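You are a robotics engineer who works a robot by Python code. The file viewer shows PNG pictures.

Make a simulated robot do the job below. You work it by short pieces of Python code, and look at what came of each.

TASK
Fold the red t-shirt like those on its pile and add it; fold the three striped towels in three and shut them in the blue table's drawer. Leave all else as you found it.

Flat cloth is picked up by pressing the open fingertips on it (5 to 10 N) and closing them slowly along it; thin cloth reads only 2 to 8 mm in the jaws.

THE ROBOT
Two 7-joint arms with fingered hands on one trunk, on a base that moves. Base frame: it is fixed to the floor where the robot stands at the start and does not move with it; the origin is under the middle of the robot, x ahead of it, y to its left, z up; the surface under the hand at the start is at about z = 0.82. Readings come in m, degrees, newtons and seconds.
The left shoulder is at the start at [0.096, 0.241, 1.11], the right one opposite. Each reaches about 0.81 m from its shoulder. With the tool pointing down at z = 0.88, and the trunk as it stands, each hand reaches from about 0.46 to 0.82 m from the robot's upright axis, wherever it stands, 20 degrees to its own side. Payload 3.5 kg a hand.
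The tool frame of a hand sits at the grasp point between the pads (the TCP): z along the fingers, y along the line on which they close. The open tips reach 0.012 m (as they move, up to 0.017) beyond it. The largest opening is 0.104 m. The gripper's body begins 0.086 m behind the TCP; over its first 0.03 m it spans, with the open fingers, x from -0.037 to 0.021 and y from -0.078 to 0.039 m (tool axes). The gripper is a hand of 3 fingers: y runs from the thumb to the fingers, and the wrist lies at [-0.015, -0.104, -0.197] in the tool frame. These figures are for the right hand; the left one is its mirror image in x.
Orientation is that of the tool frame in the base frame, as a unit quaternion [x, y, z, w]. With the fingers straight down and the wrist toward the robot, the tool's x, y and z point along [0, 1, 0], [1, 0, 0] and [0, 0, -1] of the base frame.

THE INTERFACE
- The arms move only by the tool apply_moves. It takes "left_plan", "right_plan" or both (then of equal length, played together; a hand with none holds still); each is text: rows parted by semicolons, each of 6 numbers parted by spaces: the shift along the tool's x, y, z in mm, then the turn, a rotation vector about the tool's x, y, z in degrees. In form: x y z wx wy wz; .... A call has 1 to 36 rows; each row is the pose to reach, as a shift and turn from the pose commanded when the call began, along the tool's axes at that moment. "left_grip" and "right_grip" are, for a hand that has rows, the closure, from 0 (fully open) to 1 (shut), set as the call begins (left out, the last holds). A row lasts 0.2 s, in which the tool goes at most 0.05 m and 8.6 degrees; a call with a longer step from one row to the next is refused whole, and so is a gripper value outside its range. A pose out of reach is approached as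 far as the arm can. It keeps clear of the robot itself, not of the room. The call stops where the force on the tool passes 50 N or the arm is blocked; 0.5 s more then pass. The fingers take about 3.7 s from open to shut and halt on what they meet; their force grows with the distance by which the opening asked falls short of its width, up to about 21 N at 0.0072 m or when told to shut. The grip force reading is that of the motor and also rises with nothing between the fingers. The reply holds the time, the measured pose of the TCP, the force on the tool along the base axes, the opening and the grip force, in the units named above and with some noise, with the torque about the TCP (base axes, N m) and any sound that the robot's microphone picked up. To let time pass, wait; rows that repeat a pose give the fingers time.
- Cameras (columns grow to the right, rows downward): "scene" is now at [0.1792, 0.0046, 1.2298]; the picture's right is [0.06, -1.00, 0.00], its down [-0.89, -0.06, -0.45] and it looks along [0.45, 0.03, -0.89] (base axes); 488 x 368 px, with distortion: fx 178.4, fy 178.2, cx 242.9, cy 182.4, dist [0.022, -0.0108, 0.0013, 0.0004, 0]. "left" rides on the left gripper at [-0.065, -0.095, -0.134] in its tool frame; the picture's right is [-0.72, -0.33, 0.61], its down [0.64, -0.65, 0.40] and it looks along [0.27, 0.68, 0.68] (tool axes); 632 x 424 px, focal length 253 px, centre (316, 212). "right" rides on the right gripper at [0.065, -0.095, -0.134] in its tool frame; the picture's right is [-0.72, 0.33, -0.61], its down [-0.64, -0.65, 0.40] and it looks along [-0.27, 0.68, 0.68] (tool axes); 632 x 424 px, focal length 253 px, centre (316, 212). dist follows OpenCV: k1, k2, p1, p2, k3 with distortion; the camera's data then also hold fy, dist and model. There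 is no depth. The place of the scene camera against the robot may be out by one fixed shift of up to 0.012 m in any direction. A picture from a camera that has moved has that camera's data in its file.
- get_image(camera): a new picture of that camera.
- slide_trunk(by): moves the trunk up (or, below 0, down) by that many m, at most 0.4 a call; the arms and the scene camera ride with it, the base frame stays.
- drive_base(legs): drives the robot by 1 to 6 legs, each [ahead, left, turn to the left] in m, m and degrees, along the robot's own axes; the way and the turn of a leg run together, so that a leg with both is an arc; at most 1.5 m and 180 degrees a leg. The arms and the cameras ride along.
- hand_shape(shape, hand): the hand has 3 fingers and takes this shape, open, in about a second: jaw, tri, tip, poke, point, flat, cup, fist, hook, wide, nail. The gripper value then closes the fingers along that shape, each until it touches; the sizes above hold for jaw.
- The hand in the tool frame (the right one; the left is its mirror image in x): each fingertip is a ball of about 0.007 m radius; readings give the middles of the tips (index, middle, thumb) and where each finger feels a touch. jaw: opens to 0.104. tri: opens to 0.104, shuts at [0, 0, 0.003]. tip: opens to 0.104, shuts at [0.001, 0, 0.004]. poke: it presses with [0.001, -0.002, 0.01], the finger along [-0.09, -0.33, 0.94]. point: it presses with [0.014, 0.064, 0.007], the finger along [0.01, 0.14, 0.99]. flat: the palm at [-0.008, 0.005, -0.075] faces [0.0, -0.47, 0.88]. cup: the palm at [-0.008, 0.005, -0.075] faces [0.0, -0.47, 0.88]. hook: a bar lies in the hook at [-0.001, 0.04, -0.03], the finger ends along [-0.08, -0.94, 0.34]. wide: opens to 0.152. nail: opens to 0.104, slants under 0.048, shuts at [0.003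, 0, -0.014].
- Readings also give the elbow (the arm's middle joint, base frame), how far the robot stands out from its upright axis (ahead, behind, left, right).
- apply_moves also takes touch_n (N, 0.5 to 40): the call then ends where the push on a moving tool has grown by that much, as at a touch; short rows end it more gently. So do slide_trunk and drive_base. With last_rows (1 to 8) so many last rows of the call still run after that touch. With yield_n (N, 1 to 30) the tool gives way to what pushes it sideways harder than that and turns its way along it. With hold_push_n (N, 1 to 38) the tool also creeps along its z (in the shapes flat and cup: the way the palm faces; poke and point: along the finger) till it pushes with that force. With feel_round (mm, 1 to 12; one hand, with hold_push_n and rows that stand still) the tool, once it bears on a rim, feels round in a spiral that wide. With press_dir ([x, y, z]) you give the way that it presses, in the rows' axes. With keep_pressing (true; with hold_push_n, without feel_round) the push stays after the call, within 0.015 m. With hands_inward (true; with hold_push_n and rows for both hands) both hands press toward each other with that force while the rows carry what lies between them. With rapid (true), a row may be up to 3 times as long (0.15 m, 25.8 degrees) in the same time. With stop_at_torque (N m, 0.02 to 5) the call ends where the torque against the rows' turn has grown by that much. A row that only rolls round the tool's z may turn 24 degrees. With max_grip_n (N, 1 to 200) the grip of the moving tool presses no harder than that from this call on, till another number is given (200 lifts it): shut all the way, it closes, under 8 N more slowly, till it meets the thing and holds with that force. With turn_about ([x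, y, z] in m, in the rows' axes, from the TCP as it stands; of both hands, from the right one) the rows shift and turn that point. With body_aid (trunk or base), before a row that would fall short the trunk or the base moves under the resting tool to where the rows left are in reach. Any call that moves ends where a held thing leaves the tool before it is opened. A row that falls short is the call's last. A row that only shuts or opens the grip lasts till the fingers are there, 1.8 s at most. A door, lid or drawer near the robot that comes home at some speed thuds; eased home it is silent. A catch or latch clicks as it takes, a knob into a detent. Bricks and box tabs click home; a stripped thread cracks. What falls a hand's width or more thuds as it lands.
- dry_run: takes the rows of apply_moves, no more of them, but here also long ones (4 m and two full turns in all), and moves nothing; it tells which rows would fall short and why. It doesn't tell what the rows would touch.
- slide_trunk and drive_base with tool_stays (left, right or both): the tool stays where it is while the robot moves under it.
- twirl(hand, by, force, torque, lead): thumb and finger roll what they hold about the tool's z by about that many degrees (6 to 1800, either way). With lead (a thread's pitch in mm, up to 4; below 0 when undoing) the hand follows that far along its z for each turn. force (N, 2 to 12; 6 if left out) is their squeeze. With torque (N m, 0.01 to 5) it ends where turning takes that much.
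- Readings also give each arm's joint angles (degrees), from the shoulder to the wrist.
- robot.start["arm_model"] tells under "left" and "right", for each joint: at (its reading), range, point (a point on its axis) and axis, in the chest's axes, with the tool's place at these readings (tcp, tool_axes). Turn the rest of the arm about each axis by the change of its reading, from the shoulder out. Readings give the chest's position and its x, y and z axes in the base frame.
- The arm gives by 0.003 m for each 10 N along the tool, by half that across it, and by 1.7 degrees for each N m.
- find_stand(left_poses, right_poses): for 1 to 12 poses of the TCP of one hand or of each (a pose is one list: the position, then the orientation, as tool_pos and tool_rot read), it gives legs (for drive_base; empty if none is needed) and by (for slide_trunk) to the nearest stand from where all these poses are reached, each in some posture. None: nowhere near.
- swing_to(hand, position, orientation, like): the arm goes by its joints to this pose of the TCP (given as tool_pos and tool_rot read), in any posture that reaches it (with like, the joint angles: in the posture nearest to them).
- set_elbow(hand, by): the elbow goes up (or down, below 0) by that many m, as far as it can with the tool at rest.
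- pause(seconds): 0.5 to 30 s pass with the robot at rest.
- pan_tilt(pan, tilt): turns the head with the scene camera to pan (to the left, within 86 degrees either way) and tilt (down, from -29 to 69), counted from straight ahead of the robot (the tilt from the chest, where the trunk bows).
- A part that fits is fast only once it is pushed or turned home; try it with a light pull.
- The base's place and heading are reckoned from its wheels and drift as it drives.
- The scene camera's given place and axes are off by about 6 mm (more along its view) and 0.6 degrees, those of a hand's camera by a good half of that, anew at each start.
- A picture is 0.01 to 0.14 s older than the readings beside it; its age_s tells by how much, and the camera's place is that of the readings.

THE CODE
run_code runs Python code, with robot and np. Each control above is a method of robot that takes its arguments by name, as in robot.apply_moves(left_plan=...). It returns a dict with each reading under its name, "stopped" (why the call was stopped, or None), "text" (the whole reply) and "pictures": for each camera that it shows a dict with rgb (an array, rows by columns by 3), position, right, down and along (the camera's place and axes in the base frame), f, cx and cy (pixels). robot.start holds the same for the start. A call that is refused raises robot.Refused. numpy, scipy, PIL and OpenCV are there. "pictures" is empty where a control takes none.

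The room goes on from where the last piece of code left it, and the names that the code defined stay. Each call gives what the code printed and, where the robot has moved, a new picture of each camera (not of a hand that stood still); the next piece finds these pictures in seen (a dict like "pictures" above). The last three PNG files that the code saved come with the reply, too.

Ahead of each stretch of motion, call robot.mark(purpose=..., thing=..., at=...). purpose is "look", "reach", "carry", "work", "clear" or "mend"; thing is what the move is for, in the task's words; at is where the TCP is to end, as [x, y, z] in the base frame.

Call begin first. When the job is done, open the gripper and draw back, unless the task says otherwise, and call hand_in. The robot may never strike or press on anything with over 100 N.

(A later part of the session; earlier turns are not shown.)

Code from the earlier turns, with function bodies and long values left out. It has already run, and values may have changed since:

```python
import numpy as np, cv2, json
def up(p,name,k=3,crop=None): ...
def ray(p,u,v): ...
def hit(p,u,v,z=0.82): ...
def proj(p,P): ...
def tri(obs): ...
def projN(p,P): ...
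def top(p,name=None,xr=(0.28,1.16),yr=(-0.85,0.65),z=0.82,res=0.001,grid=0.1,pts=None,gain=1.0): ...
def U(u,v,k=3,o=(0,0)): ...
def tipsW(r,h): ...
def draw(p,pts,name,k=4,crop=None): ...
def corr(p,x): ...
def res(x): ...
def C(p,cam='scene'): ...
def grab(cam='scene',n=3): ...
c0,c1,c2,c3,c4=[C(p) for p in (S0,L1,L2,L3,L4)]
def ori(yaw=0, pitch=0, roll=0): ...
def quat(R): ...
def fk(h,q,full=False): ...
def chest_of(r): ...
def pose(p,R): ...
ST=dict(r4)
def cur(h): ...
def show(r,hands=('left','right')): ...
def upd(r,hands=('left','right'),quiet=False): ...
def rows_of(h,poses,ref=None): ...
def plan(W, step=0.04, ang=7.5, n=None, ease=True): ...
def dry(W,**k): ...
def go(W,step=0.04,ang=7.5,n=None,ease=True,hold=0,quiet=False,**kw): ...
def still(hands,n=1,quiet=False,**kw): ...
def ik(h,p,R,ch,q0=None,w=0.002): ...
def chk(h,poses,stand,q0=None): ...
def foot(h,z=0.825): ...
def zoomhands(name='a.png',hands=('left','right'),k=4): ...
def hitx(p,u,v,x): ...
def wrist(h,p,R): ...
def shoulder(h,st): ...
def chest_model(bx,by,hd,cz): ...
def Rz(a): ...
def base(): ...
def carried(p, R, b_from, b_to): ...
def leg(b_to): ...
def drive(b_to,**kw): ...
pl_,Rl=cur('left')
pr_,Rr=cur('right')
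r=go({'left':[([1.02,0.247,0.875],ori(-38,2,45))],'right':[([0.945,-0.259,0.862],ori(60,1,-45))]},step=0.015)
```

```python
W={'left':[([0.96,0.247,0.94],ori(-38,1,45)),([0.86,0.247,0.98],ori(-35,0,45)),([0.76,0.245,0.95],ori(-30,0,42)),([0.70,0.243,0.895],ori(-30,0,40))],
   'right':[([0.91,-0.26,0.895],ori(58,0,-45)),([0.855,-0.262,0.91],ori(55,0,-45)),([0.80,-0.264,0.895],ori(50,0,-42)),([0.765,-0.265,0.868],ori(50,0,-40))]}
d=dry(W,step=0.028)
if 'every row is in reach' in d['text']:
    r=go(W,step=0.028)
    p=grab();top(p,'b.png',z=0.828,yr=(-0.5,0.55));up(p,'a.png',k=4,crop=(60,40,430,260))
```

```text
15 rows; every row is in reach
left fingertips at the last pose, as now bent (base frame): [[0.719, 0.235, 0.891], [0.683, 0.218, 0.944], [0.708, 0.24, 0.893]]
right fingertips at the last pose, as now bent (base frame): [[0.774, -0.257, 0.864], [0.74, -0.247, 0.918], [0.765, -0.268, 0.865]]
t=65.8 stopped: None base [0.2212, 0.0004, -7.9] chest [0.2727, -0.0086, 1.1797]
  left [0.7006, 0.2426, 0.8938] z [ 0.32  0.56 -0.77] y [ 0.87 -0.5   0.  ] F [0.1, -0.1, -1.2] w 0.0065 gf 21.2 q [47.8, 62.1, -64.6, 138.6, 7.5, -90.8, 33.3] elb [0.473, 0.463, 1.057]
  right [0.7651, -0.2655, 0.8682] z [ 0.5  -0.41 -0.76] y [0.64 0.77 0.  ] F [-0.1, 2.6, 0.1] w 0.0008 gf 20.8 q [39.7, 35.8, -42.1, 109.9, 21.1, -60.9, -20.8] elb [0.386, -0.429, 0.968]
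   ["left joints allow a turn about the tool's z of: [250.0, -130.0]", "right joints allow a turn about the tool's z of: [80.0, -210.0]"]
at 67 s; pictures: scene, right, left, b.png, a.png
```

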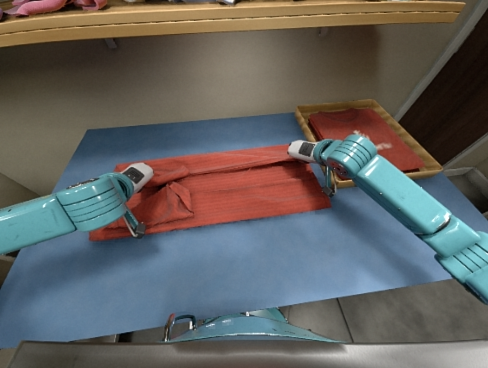

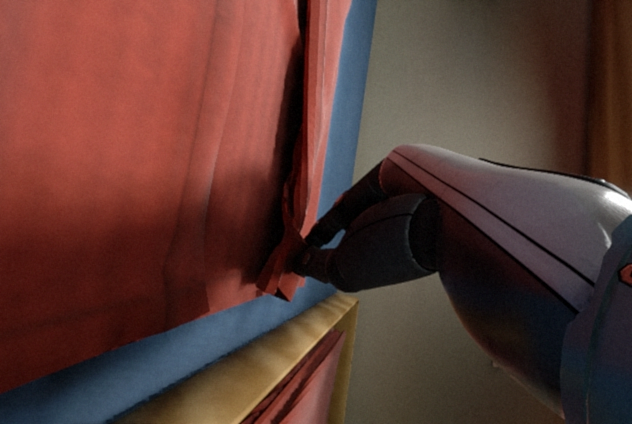

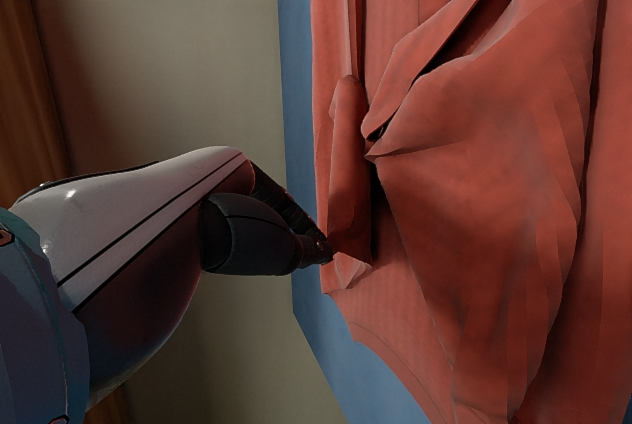

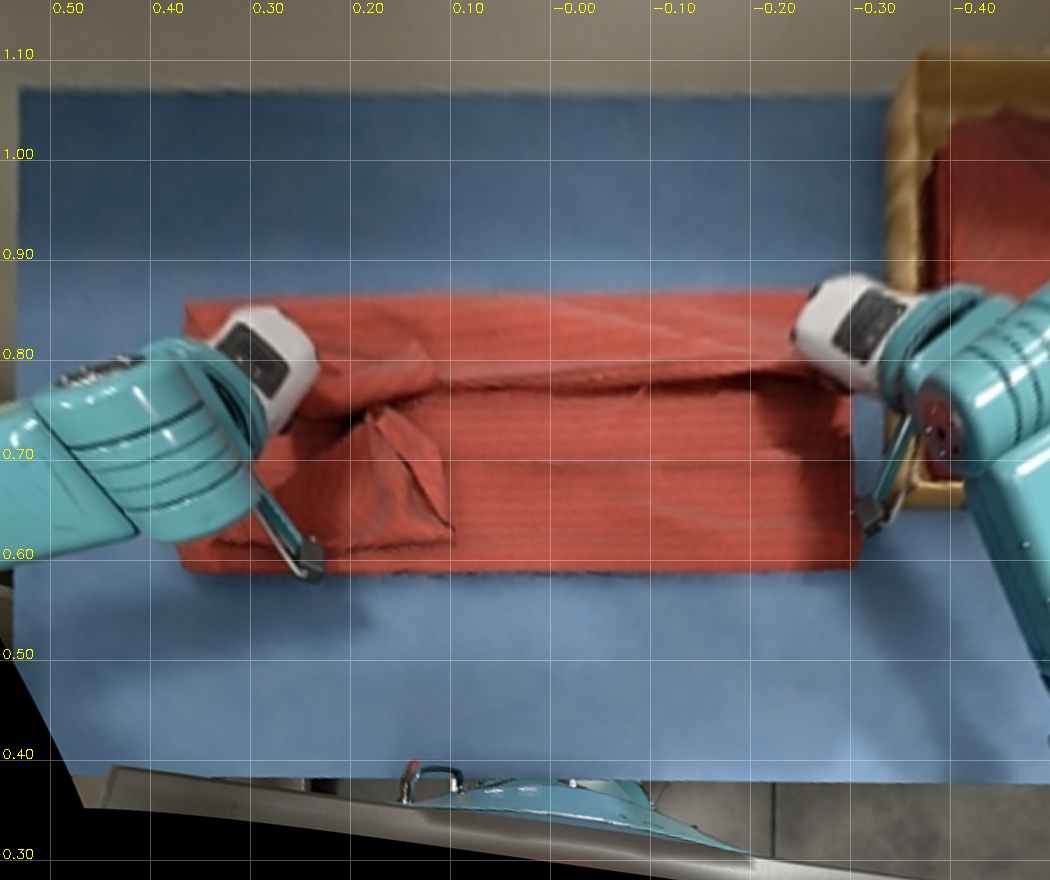

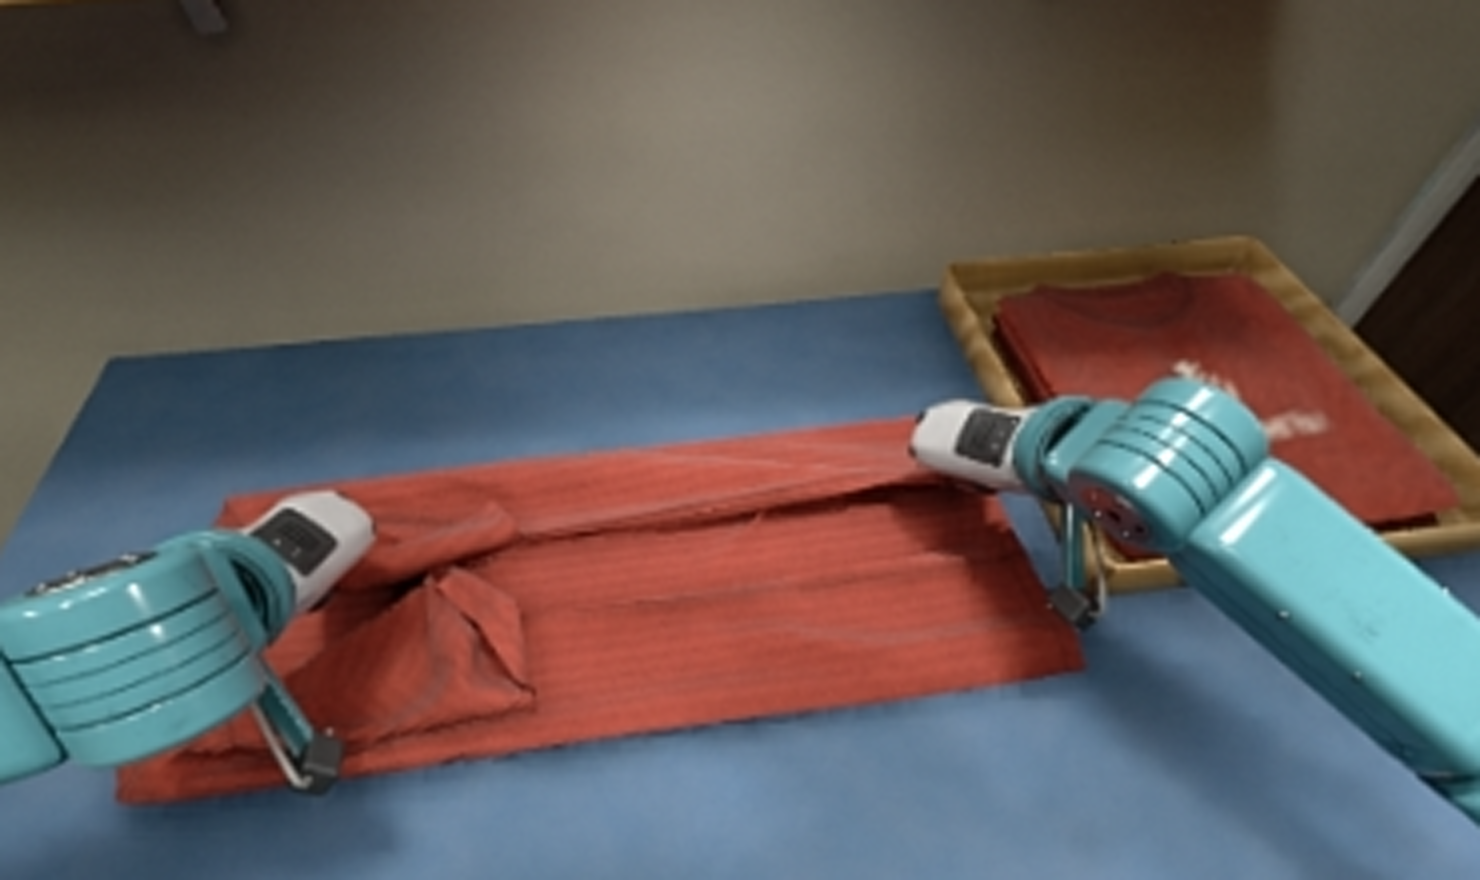

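```python
W={'left':[([0.655,0.243,0.862],ori(-42,0,25))],
   'right':[([0.725,-0.262,0.848],ori(50,0,-40))]}
d=dry(W,step=0.018,ang=5)
if 'every row is in reach' in d['text']:
    r=go(W,step=0.018,ang=5)
    p=grab();top(p,'b.png',z=0.828,yr=(-0.5,0.55));up(p,'a.png',k=4,crop=(60,40,430,260))
```

```text
5 rows; every row is in reach
left fingertips at the last pose, as now bent (base frame): [[0.671, 0.231, 0.858], [0.642, 0.233, 0.918], [0.66, 0.239, 0.861]]
right fingertips at the last pose, as now bent (base frame): [[0.734, -0.254, 0.844], [0.7, -0.243, 0.899], [0.725, -0.265, 0.845]]
t=68.4 stopped: None base [0.2212, 0.0003, -7.9] chest [0.2728, -0.0086, 1.1797]
  left [0.6546, 0.2434, 0.8618] z [ 0.29  0.31 -0.91] y [ 0.74 -0.67  0.  ] F [0.3, -0.2, -0.7] w 0.0062 gf 21.2 q [40.5, 79.7, -63.6, 141.9, 16.9, -59.9, 36.1] elb [0.418, 0.509, 1.116]
  right [0.7249, -0.2619, 0.8478] z [ 0.49 -0.41 -0.77] y [ 0.64  0.77 -0.  ] F [-0.2, 2.4, 0.1] w 0.0008 gf 21.3 q [32.5, 38.8, -41.9, 116.7, 16.7, -60.6, -17.2] elb [0.353, -0.439, 0.96]
   ["left joints allow a turn about the tool's z of: [250.0, -20.0]", "right joints allow a turn about the tool's z of: [80.0, -230.0]"]
at 69 s; pictures: scene, right, left, b.png, a.png
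```

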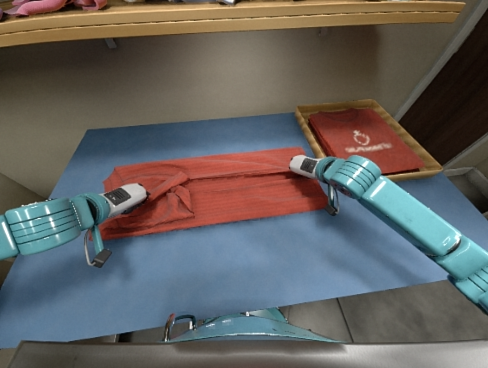

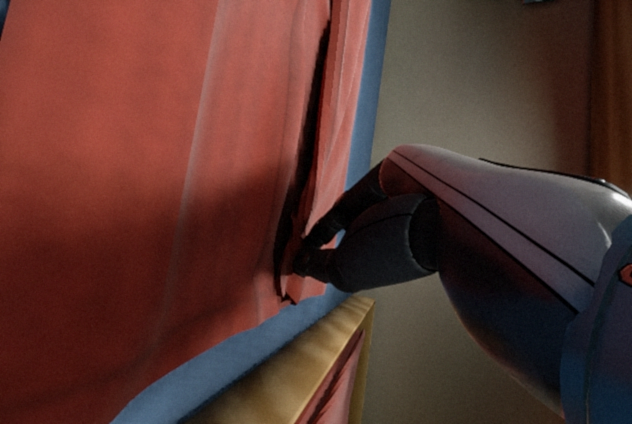

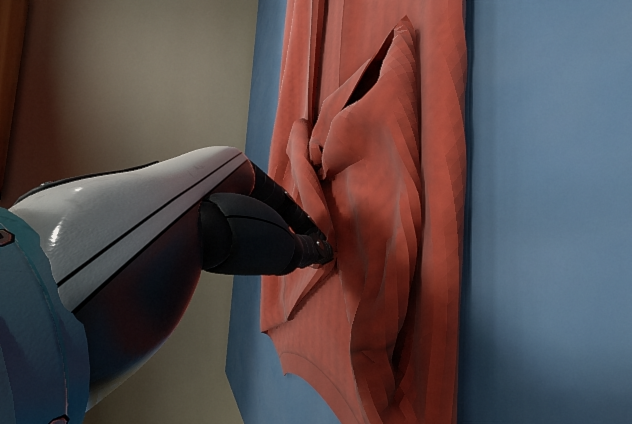

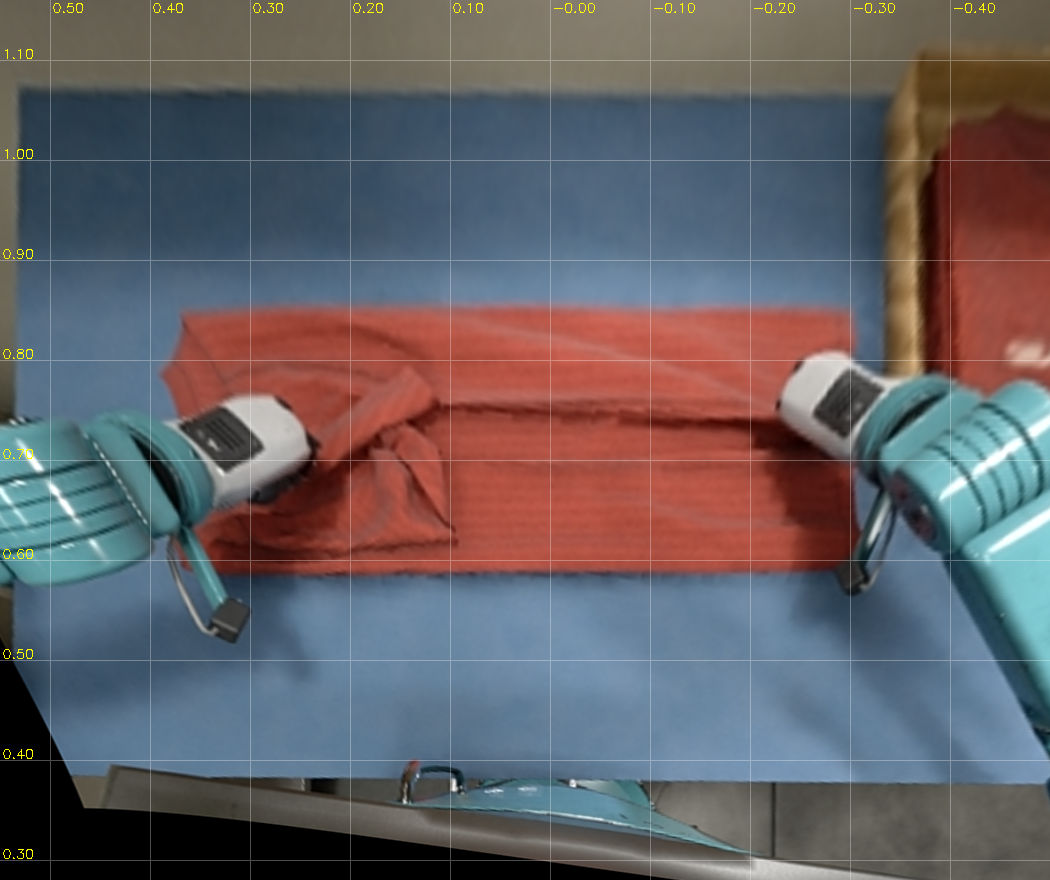

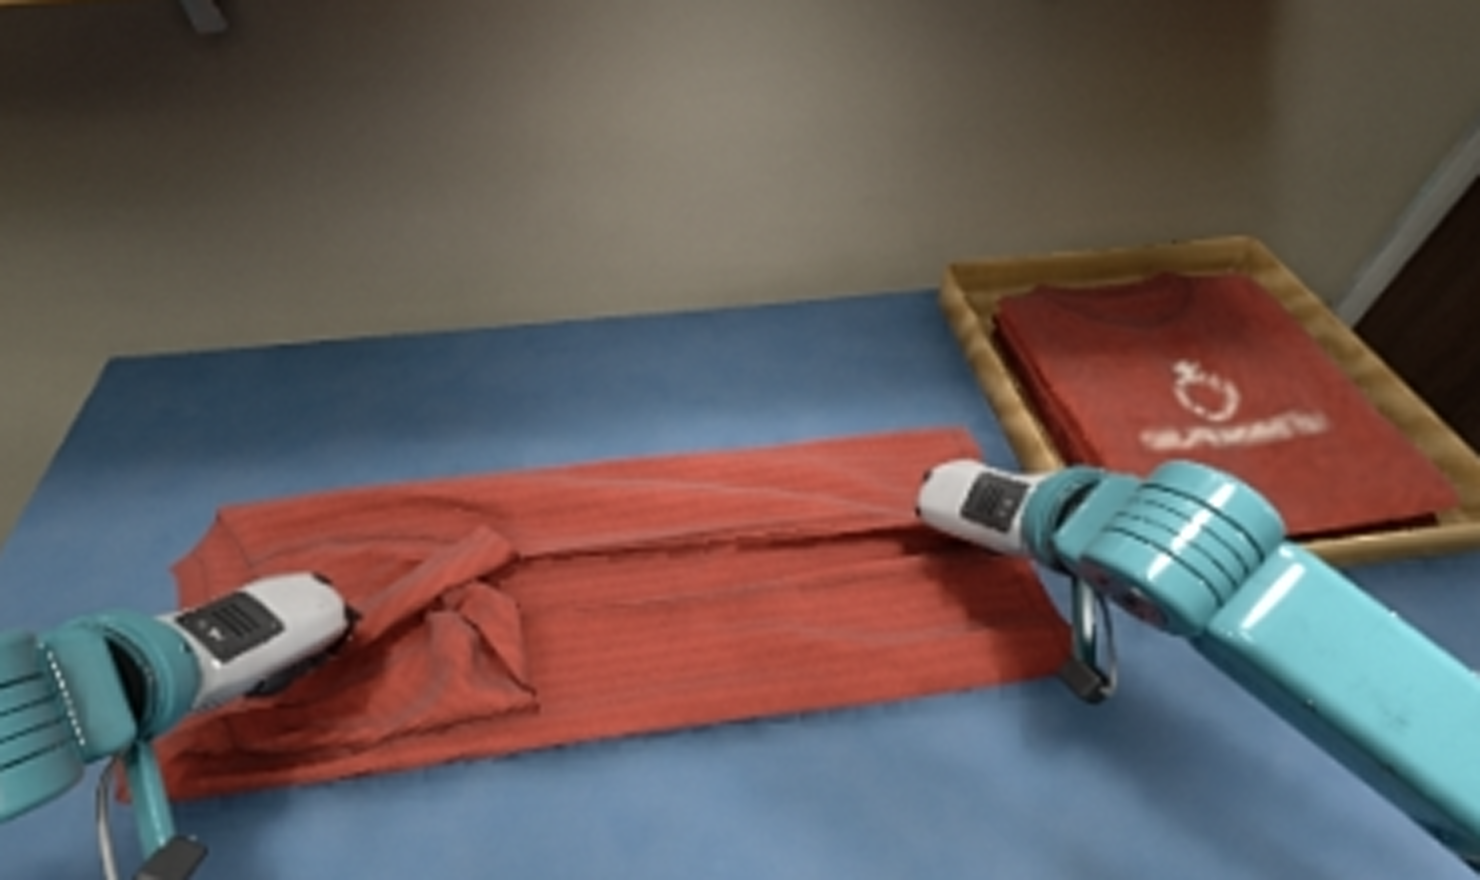

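```python
robot.mark(purpose='clear',thing='red t-shirt',at=[0.70,0.30,0.94])
r=still(['left','right'],n=3,left_grip=0.65,right_grip=0.65,quiet=True)
W={'left':[([0.665,0.25,0.90],ori(-38,0,20)),([0.74,0.32,0.94],ori(-15,0,5))],
   'right':[([0.72,-0.262,0.885],ori(45,0,-35)),([0.72,-0.2,0.94],ori(15,0,-5))]}
d=dry(W)
r=go(W)
p=grab();top(p,'b.png',z=0.828,yr=(-0.5,0.55));up(p,'a.png',k=4,crop=(60,40,430,260))
```

```text
8 rows; every row is in reach
left fingertips at the last pose, as now bent (base frame): [[0.766, 0.314, 0.936], [0.738, 0.326, 0.988], [0.715, 0.327, 0.937]]
right fingertips at the last pose, as now bent (base frame): [[0.745, -0.193, 0.935], [0.717, -0.205, 0.987], [0.695, -0.206, 0.936]]
t=72.6 stopped: None base [0.2212, 0.0003, -7.9] chest [0.2727, -0.0086, 1.1797]
  left [0.7409, 0.3199, 0.9403] z [ 0.02  0.08 -1.  ] y [ 0.97 -0.26  0.  ] F [-0.3, 0.0, -0.2] w 0.0348 gf 0.0 q [53.3, 84.1, -50.0, 120.7, 59.7, -57.8, 34.0] elb [0.416, 0.515, 1.152]
  right [0.7205, -0.1996, 0.9399] z [ 0.02 -0.09 -1.  ] y [ 0.97  0.26 -0.  ] F [0.1, 0.6, -0.3] w 0.0378 gf 0.1 q [46.9, 18.5, -30.6, 114.4, 25.6, -99.9, 16.8] elb [0.445, -0.358, 0.964]
   ["left joints allow a turn about the tool's z of: [190.0, -130.0]", "right joints allow a turn about the tool's z of: [60.0, -190.0]"]
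at 73 s; pictures: scene, right, left, b.png, a.png
```

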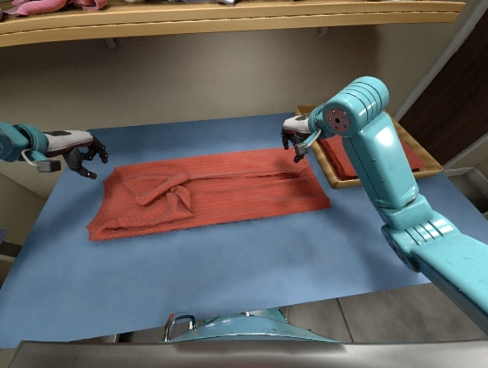

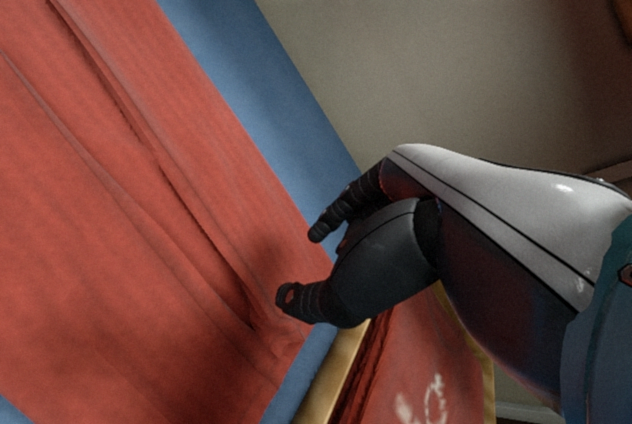

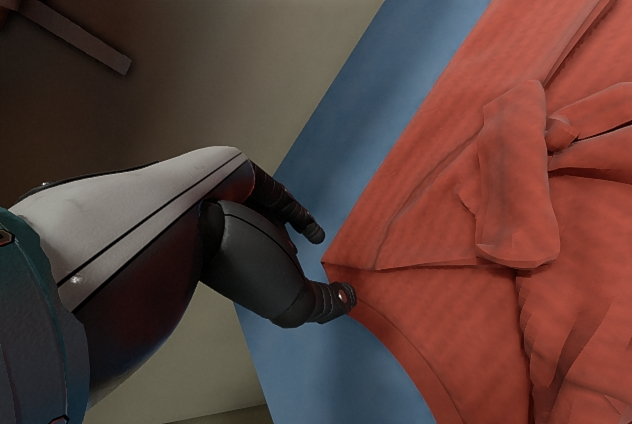

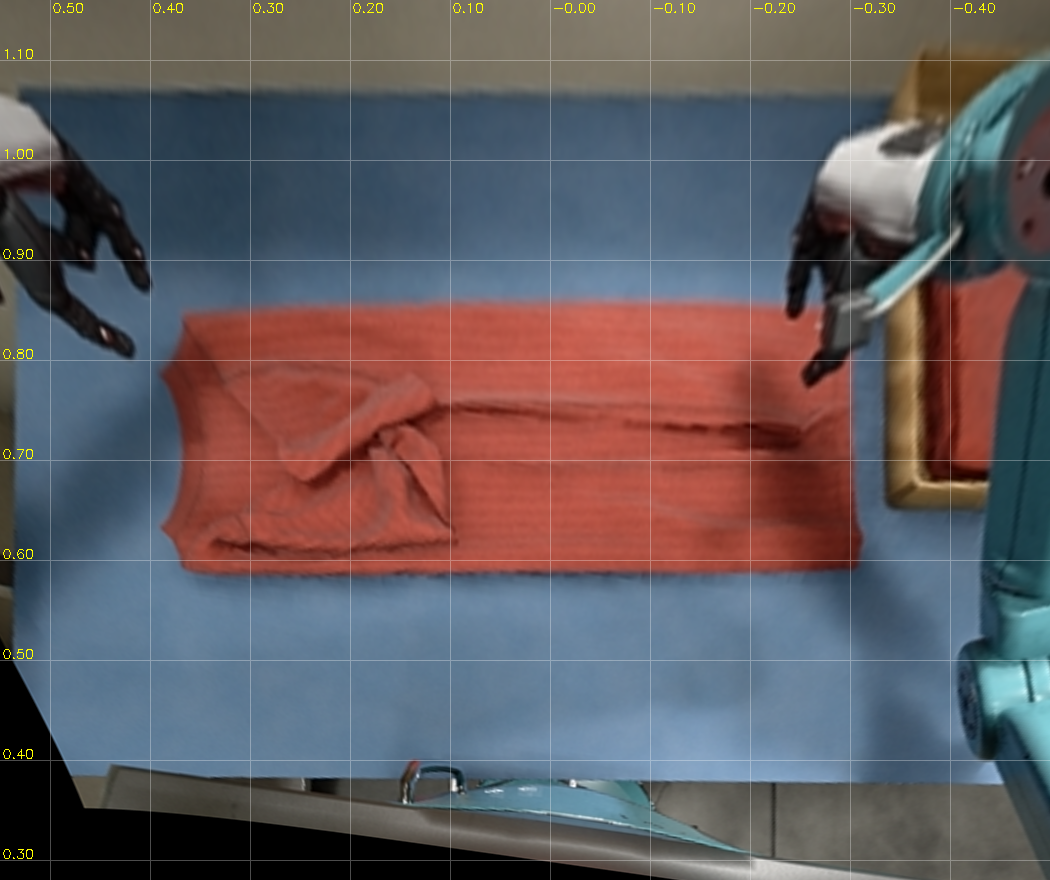

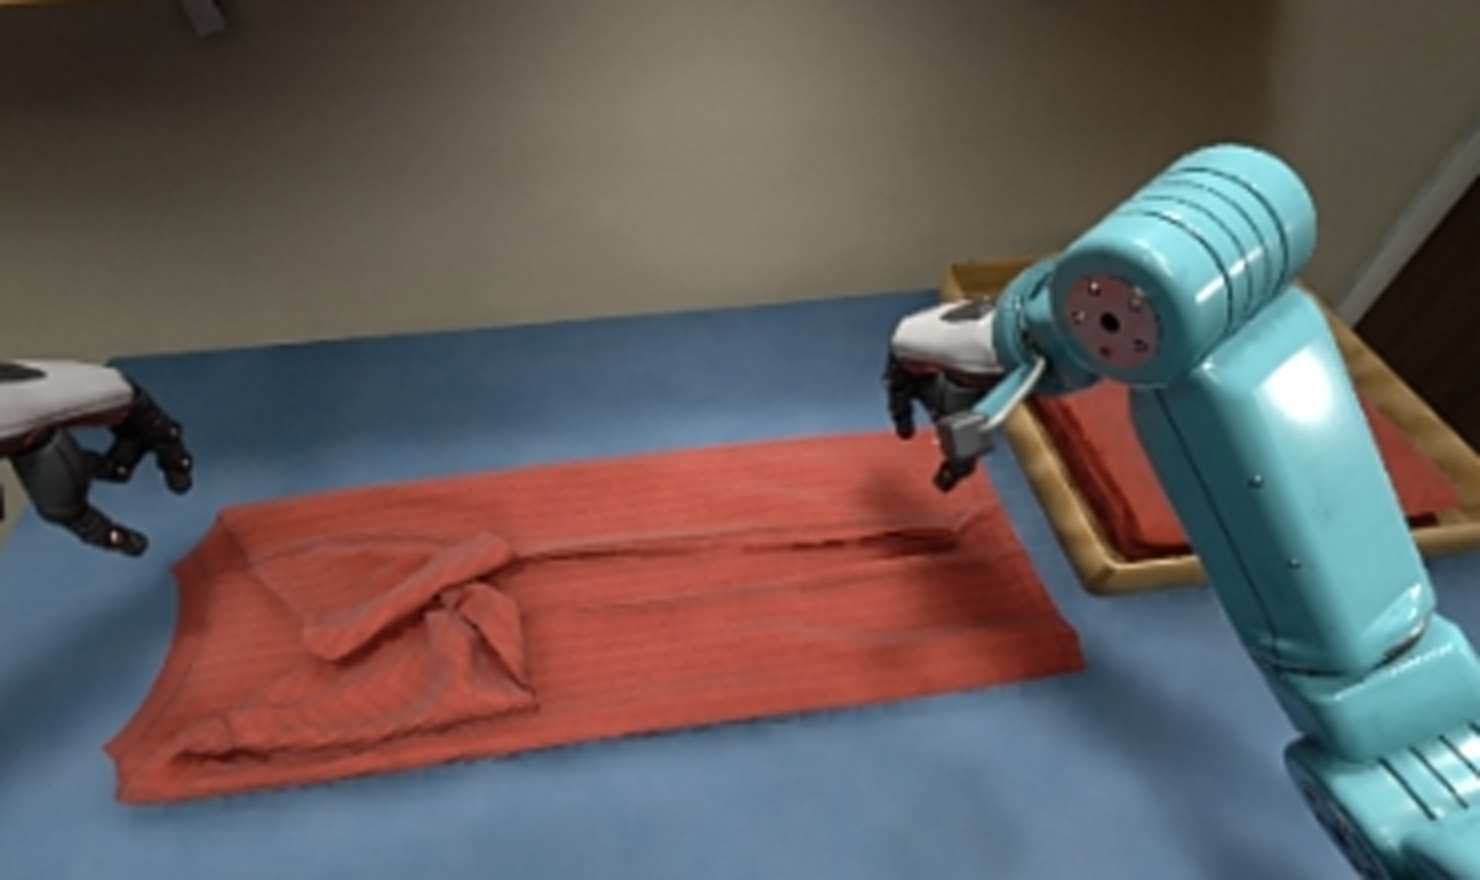

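```python
print('steel corner',tri([(c3,*U(857,610)),(c2,*U(156,797)),(c4,*U(203,715))]))
print('legL',hit(c0,*U(520,683),0),hit(c4,*U(470,985),0),'legR',hit(c0,*U(1066,722),0),hit(c4,*U(955,835),0))
print('steel lower shelf edge',tri([(c0,*U(445,660)),(c4,*U(389,985))]),[hit(c0,*U(385,840),z) for z in (0.15,0.25)])
for z in (0.85,0.9): print(hit(c3,*U(0,905),z),hit(c3,*U(500,735),z),hit(c3,*U(857,610),z))
def segd(a,b,c,d):
    A=np.linspace(a,b,15);B=np.linspace(c,d,15);return np.min(np.linalg.norm(A[:,None]-B[None],axis=2))
QN=[45,35,-35,105,28,-85,42]
def both(L,R,st,ql=QN,qr=QN):
    ch=chest_model(*st);ql,el,a=ik('left',*L,ch,ql);qr,er,b=ik('right',*R,ch,qr)
    A=[a[3],a[5],L[0]+L[1]@[0,0,-0.12],np.array(L[0])];B=[b[3],b[5],R[0]+R[1]@[0,0,-0.12],np.array(R[0])]
    dm=min(segd(A[i],A[i+1],B[j],B[j+1]) for i in range(3) for j in range(3))
    print(st,'L %.1f'%el,np.round(ql).astype(int),np.round(a[3],2),'R %.1f'%er,np.round(qr).astype(int),np.round(b[3],2),'gap %.3f'%dm);return ql,qr
for st in [(0.15,0.2,0,1.18),(0.15,0.25,-10,1.18),(0.13,0.25,-15,1.18),(0.15,0.2,-10,1.18)]:
    q=both(([0.835,0.345,0.832],ori()),([0.605,0.345,0.832],ori()),st)
    q=both(([0.835,0.2,1.02],ori(0,20)),([0.605,0.2,1.02],ori(0,10)),st,*q)
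for st in [(0.15,-0.25,-10,1.18),(0.15,-0.35,-10,1.18),(0.15,-0.45,0,1.18)]:
    q=both(([0.835,-0.27,0.85],ori(0,0,35)),([0.605,-0.27,0.85],ori(0,0,35)),st)
    q=both(([0.835,-0.27,0.84],ori(0,0,0)),([0.605,-0.27,0.84],ori(0,0,0)),st)
```

```text
steel corner (array([0.6113, 0.5334, 0.9191]), [array([0.9, 0.7]), array([-1.4,  0.7]), array([-0.8, -0.3])])
legL [0.4311 0.5065 0.    ] [0.4319 0.5043 0.    ] legR [ 0.4197 -0.7047  0.    ] [ 0.4208 -0.7033  0.    ]
steel lower shelf edge (array([0.4458, 0.6188, 0.1315]), [array([ 0.1, -0.5]), array([-0. ,  0.6])]) [array([0.1188, 0.6165, 0.15  ]), array([0.1251, 0.5602, 0.25  ])]
[-0.2091  0.6313  0.85  ] [0.1743 0.6238 0.85  ] [0.6947 0.6205 0.85  ]
[-0.166  0.571  0.9  ] [0.1738 0.5644 0.9   ] [0.6348 0.5615 0.9   ]
(0.15, 0.2, 0, 1.18) L 0.0 [ 62  11 -44  59  21 -65  32] [0.48 0.48 1.02] R 0.0 [ 48 -17 -66  79  -4 -95  67] [0.41 0.07 0.97] gap 0.097
(0.15, 0.2, 0, 1.18) L 0.0 [ 72  -2 -48  73   4 -79  47] [0.5  0.41 1.06] R 8.5 [  36  -21  -38  123  -32 -113   19] [0.37 0.08 0.94] gap 0.076
(0.15, 0.25, -10, 1.18) L 0.0 [ 56  20 -41  72  19 -72  41] [0.5  0.52 1.  ] R 0.0 [ 47 -18 -69  80  -2 -92  61] [0.38 0.08 0.97] gap 0.108
(0.15, 0.25, -10, 1.18) L 0.0 [ 70   5 -47  80   1 -86  52] [0.54 0.43 1.05] R 1.9 [  39  -21  -38  120  -22 -113   17] [0.36 0.1  0.95] gap 0.082
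(0.13, 0.25, -15, 1.18) L 0.0 [ 55  26 -38  73  20 -72  41] [0.5  0.52 1.  ] R 0.4 [ 67 -21 -88  69  22 -81  76] [0.4  0.07 1.04] gap 0.107
(0.13, 0.25, -15, 1.18) L 0.0 [ 70  11 -44  82   2 -86  51] [0.54 0.43 1.05] R 0.0 [  82    4  -71  110   31 -102   71] [ 0.42 -0.07  1.1 ] gap 0.082
(0.15, 0.2, -10, 1.18) L 0.0 [ 53  27 -38  76  23 -71  37] [0.49 0.51 1.  ] R 9.3 [ 68 -21 -90  71  22 -83  83] [0.43 0.04 1.04] gap 0.102
(0.15, 0.2, -10, 1.18) L 0.0 [ 67  12 -44  88   4 -87  49] [0.53 0.42 1.04] R 0.0 [  83    1  -74  112   31 -109   80] [ 0.47 -0.08  1.1 ] gap 0.081
(0.15, -0.25, -10, 1.18) L 11.4 [ 79 -20 -60  11   0 -71  43] [ 0.5 -0.2  1.1] R 0.0 [ 30  12 -44 110  21 -67  54] [ 0.3  -0.56  0.91] gap 0.111
(0.15, -0.25, -10, 1.18) L 0.0 [ 64   4 -47  57  13 -72  47] [ 0.52 -0.07  1.02] R 0.0 [ 45   1 -63 102   3 -96  55] [ 0.37 -0.51  0.94] gap 0.119
(0.15, -0.35, -10, 1.18) L 0.0 [ 69   4 -60  50   1 -87  38] [ 0.53 -0.18  1.04] R 0.0 [ 32  -2 -53 100   9 -67  61] [ 0.32 -0.59  0.91] gap 0.102
(0.15, -0.35, -10, 1.18) L 0.0 [ 57  19 -42  72  18 -74  42] [ 0.51 -0.09  1.  ] R 0.0 [ 48 -15 -68  84  -1 -94  60] [ 0.38 -0.53  0.96] gap 0.108
(0.15, -0.45, 0, 1.18) L 0.0 [ 70   3 -60  47   2 -77  31] [ 0.5  -0.22  1.04] R 0.0 [ 33  -9 -54  93  -2 -68  72] [ 0.36 -0.62  0.92] gap 0.092
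(0.15, -0.45, 0, 1.18) L 0.0 [ 62  15 -42  62  24 -66  29] [ 0.47 -0.15  1.02] R 0.0 [ 59 -21 -76  69   8 -93  77] [ 0.44 -0.56  1.01] gap 0.089
at 73 s; pictures: none, as the robot has not moved
```

```python
print([hit(c3,*U(*q),0.85) for q in [(570,603),(320,650),(465,620),(200,790),(740,615)]])
robot.mark(purpose='reach',thing='red t-shirt, both shoulders',at=[0.835,0.342,0.835])
upd(robot.hand_shape(shape='jaw',hand='left'),quiet=True);upd(robot.hand_shape(shape='jaw',hand='right'),quiet=True)
r=drive([0.14,0.28,-10],tool_stays='left')
W={'left':[([0.835,0.342,0.865],ori(-10,1.5))],'right':[([0.603,0.342,0.865],ori(10,1.5))]}
d=dry(W)
```

```text
[array([0.3169, 0.869 , 0.85  ]), array([-0.0129,  0.9203,  0.85  ]), array([0.1675, 0.9005, 0.85  ]), array([-0.093 ,  0.6978,  0.85  ]), array([0.5312, 0.7001, 0.85  ])]
t=81.0 stopped: None base [0.1387, 0.2795, -10.2] chest [0.1905, 0.2704, 1.1809]
  left [0.74, 0.3191, 0.9395] z [ 0.02  0.08 -1.  ] y [ 0.96 -0.26  0.  ] F [-0.5, 0.4, -0.1] w 0.0986 gf 0.0 q [71.9, 30.7, -61.5, 99.4, 36.8, -87.0, 49.2] elb [0.522, 0.589, 1.068]
  right [0.63, 0.0615, 0.9395] z [ 0.02 -0.09 -1.  ] y [ 0.97  0.22 -0.  ] F [0.4, 0.6, -0.7] w 0.0988 gf 0.2 q [46.6, 18.6, -30.7, 114.4, 25.5, -99.7, 16.7] elb [0.348, -0.086, 0.964]
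9 rows; every row is in reach
left fingertips at the last pose, as now bent (base frame): [[0.891, 0.326, 0.864], [0.895, 0.343, 0.863], [0.776, 0.352, 0.862]]
right fingertips at the last pose, as now bent (base frame): [[0.659, 0.358, 0.864], [0.663, 0.342, 0.863], [0.544, 0.332, 0.862]]
at 81 s; pictures: scene, right, left
```

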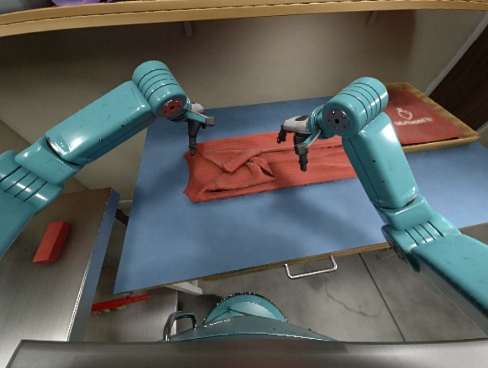

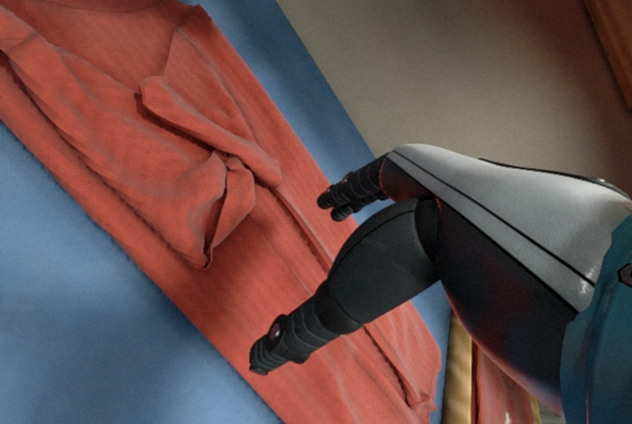

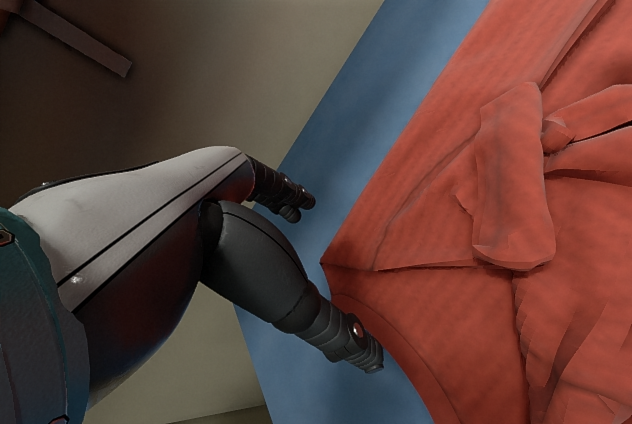

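```python
p=grab();top(p,'c.png',z=0.826,xr=(0.5,0.95),yr=(-0.35,0.45),res=0.0006,grid=0.05)
W={'left':[([0.80,0.335,0.91],ori(-12,1)),([0.835,0.342,0.862],ori(-10,1.5))],'right':[([0.605,0.27,0.915],ori(11,1)),([0.603,0.342,0.862],ori(10,1.5))]}
r=go(W,left_grip=0.6,right_grip=0.6)
pl=grab('left');pr=grab('right')
top(pl,xr=(0.72,0.92),yr=(0.2,0.42),z=0.825,res=0.0004,grid=0.02,name='a.png',pts=foot('left'))
top(pr,xr=(0.53,0.73),yr=(0.24,0.46),z=0.825,res=0.0004,grid=0.02,name='b.png',pts=foot('right'));None
```

```text
t=83.3 stopped: None base [0.1387, 0.2795, -10.2] chest [0.1899, 0.2706, 1.1814]
  left [0.8349, 0.342, 0.8622] z [ 0.02 -0.01 -1.  ] y [ 0.98 -0.18  0.02] F [-0.1, 0.2, 0.7] w 0.0413 gf 0.1 q [68.9, 25.1, -60.5, 69.5, 35.6, -63.8, 41.2] elb [0.521, 0.562, 1.051]
  right [0.6029, 0.3421, 0.8618] z [ 0.03  0.   -1.  ] y [0.98 0.17 0.03] F [0.7, 0.7, 0.1] w 0.0405 gf 0.0 q [65.1, -5.4, -80.7, 90.6, 20.2, -86.4, 67.2] elb [0.424, 0.041, 1.018]
   ["left joints allow a turn about the tool's z of: [60.0, -70.0]", "right joints allow a turn about the tool's z of: [50.0, -120.0]"]
at 83 s; pictures: scene, right, left, c.png, a.png, b.png
```

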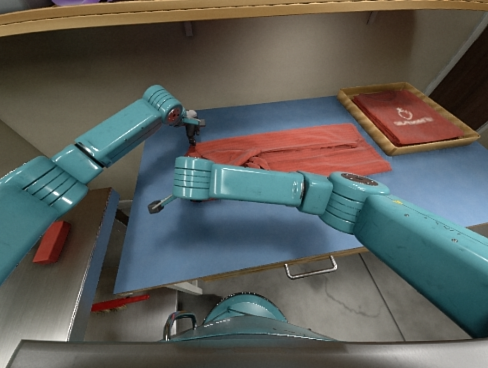

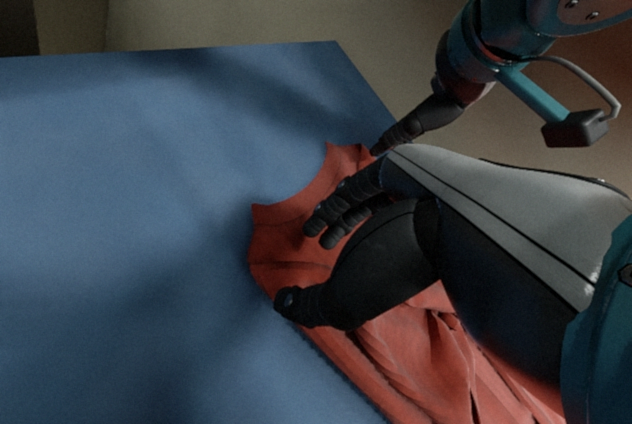

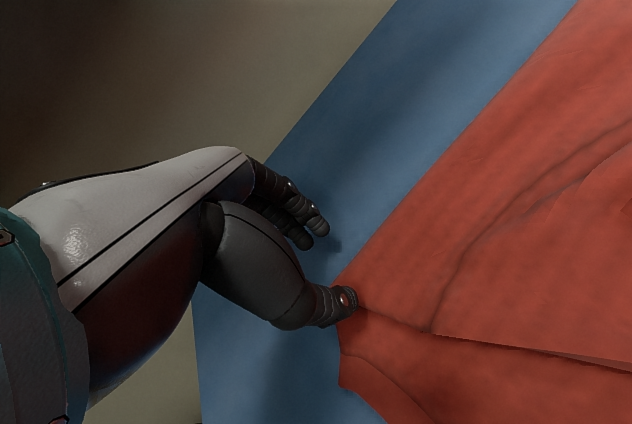

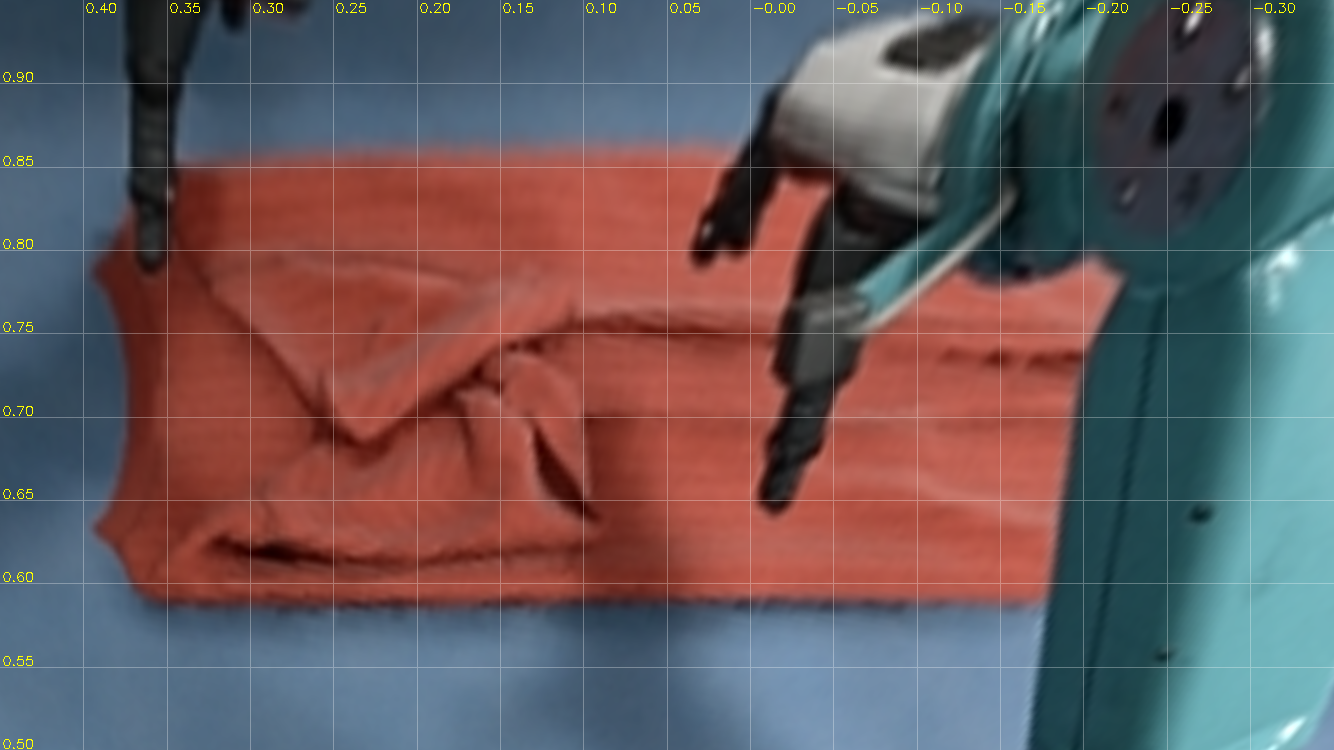

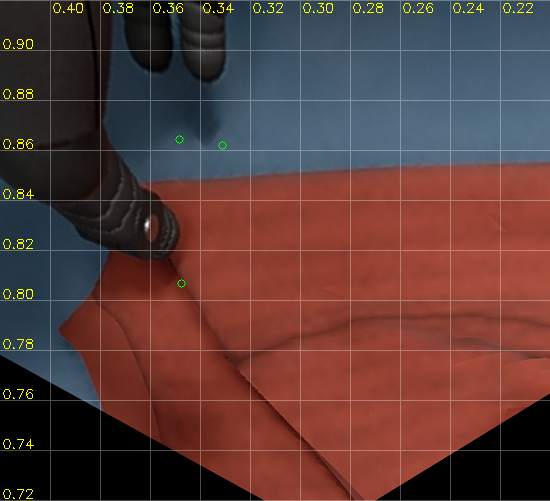

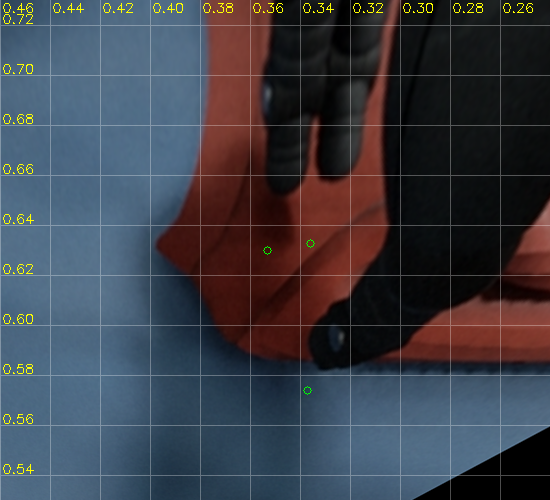

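```python
r=go({'left':[([0.832,0.338,0.840],ori(-10,-0.3))],'right':[([0.604,0.342,0.840],ori(10,3))]},step=0.012,quiet=True)
r=still(['left','right'],n=7,hold_push_n=7)
print(r['left_fingertips'],r['right_fingertips'],r['left_moment'],r['right_moment'])
zoomhands('a.png',k=3)
def sweep(sh,n=7,hold=2,push=7,grip=1):
    kw={}
    for h,d in sh.items():
        rows=['0 %.2f 0 0 0 0'%(d*(i+1)/n) for i in range(n)];kw[h+'_plan']='; '.join(rows+rows[-1:]*hold);kw[h+'_grip']=grip
    r=upd(robot.apply_moves(hold_push_n=push,**kw),list(sh));print([r[h+'_fingertips'] for h in sh]);return r
r=sweep({'left':-13,'right':13})
zoomhands('b.png',k=3)
```

```text
t=85.9 stopped: None base [0.1386, 0.2795, -10.2] chest [0.1892, 0.2705, 1.1814]
  left [0.8321, 0.3376, 0.8324] z [-0.  0. -1.] y [ 0.99 -0.17 -0.  ] F [-0.3, 0.7, 6.8] w 0.0416 gf 0.1 q [67.4, 22.6, -61.3, 64.8, 34.6, -61.3, 40.8] elb [0.519, 0.55, 1.041]
  right [0.6042, 0.3429, 0.8333] z [ 0.04  0.01 -1.  ] y [0.98 0.17 0.04] F [-0.6, 0.3, 5.5] w 0.0408 gf 0.1 q [65.2, -4.6, -85.7, 88.1, 19.4, -81.1, 71.0] elb [0.423, 0.038, 1.016]
   ['left_mean force: [-0.26, 0.33, 3.72]', 'right_mean force: [-0.14, 0.61, 4.1]', 'right_touch: [-, -, [0.003, -0.0327, 0.0117]]', "left joints allow a turn about the tool's z of: [50.0, -60.0]", "right joints allow a turn about the tool's z of: [50.0, -120.0]"]
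[[-0.0062, 0.0284, 0.0041], [0.0114, 0.0278, 0.0035], [0.0014, -0.0287, 0.0036]] [[0.006, 0.0281, 0.0046], [-0.0114, 0.0282, 0.0033], [-0.0002, -0.0296, 0.0033]] [0.02, 0.22, -0.02] [-0.1, 0.17, -0.04]
t=88.2 stopped: None base [0.1386, 0.2795, -10.2] chest [0.1887, 0.2705, 1.1814]
  left [0.818, 0.3393, 0.8332] z [ 0.  0. -1.] y [ 0.99 -0.17  0.  ] F [-0.2, 0.1, 6.2] w 0.0 gf 21.2 q [65.8, 24.8, -61.1, 70.5, 33.5, -63.3, 43.4] elb [0.514, 0.562, 1.036]
  right [0.6166, 0.3449, 0.8344] z [ 0.05  0.01 -1.  ] y [0.98 0.17 0.05] F [-2.2, -0.4, 7.3] w 0.0 gf 18.2 q [65.7, -5.6, -85.0, 84.9, 19.8, -79.3, 69.6] elb [0.425, 0.043, 1.02]
   ['left_mean force: [-0.91, 0.46, 7.95]', 'right_mean force: [-2.62, -0.06, 6.34]', 'right_touch: [-, -, [0.0013, -0.0179, 0.0136]]', "left joints allow a turn about the tool's z of: [60.0, -70.0]", "right joints allow a turn about the tool's z of: [40.0, -100.0]"]
[[[-0.0055, 0.0012, 0.0039], [0.0111, 0.0016, 0.0037], [0.0016, -0.0142, 0.0036]], [[0.0053, 0.0037, 0.0039], [-0.0111, 0.0019, 0.0052], [-0.0012, -0.0132, 0.0056]]]
at 89 s; pictures: scene, right, left, a.png, b.png
```

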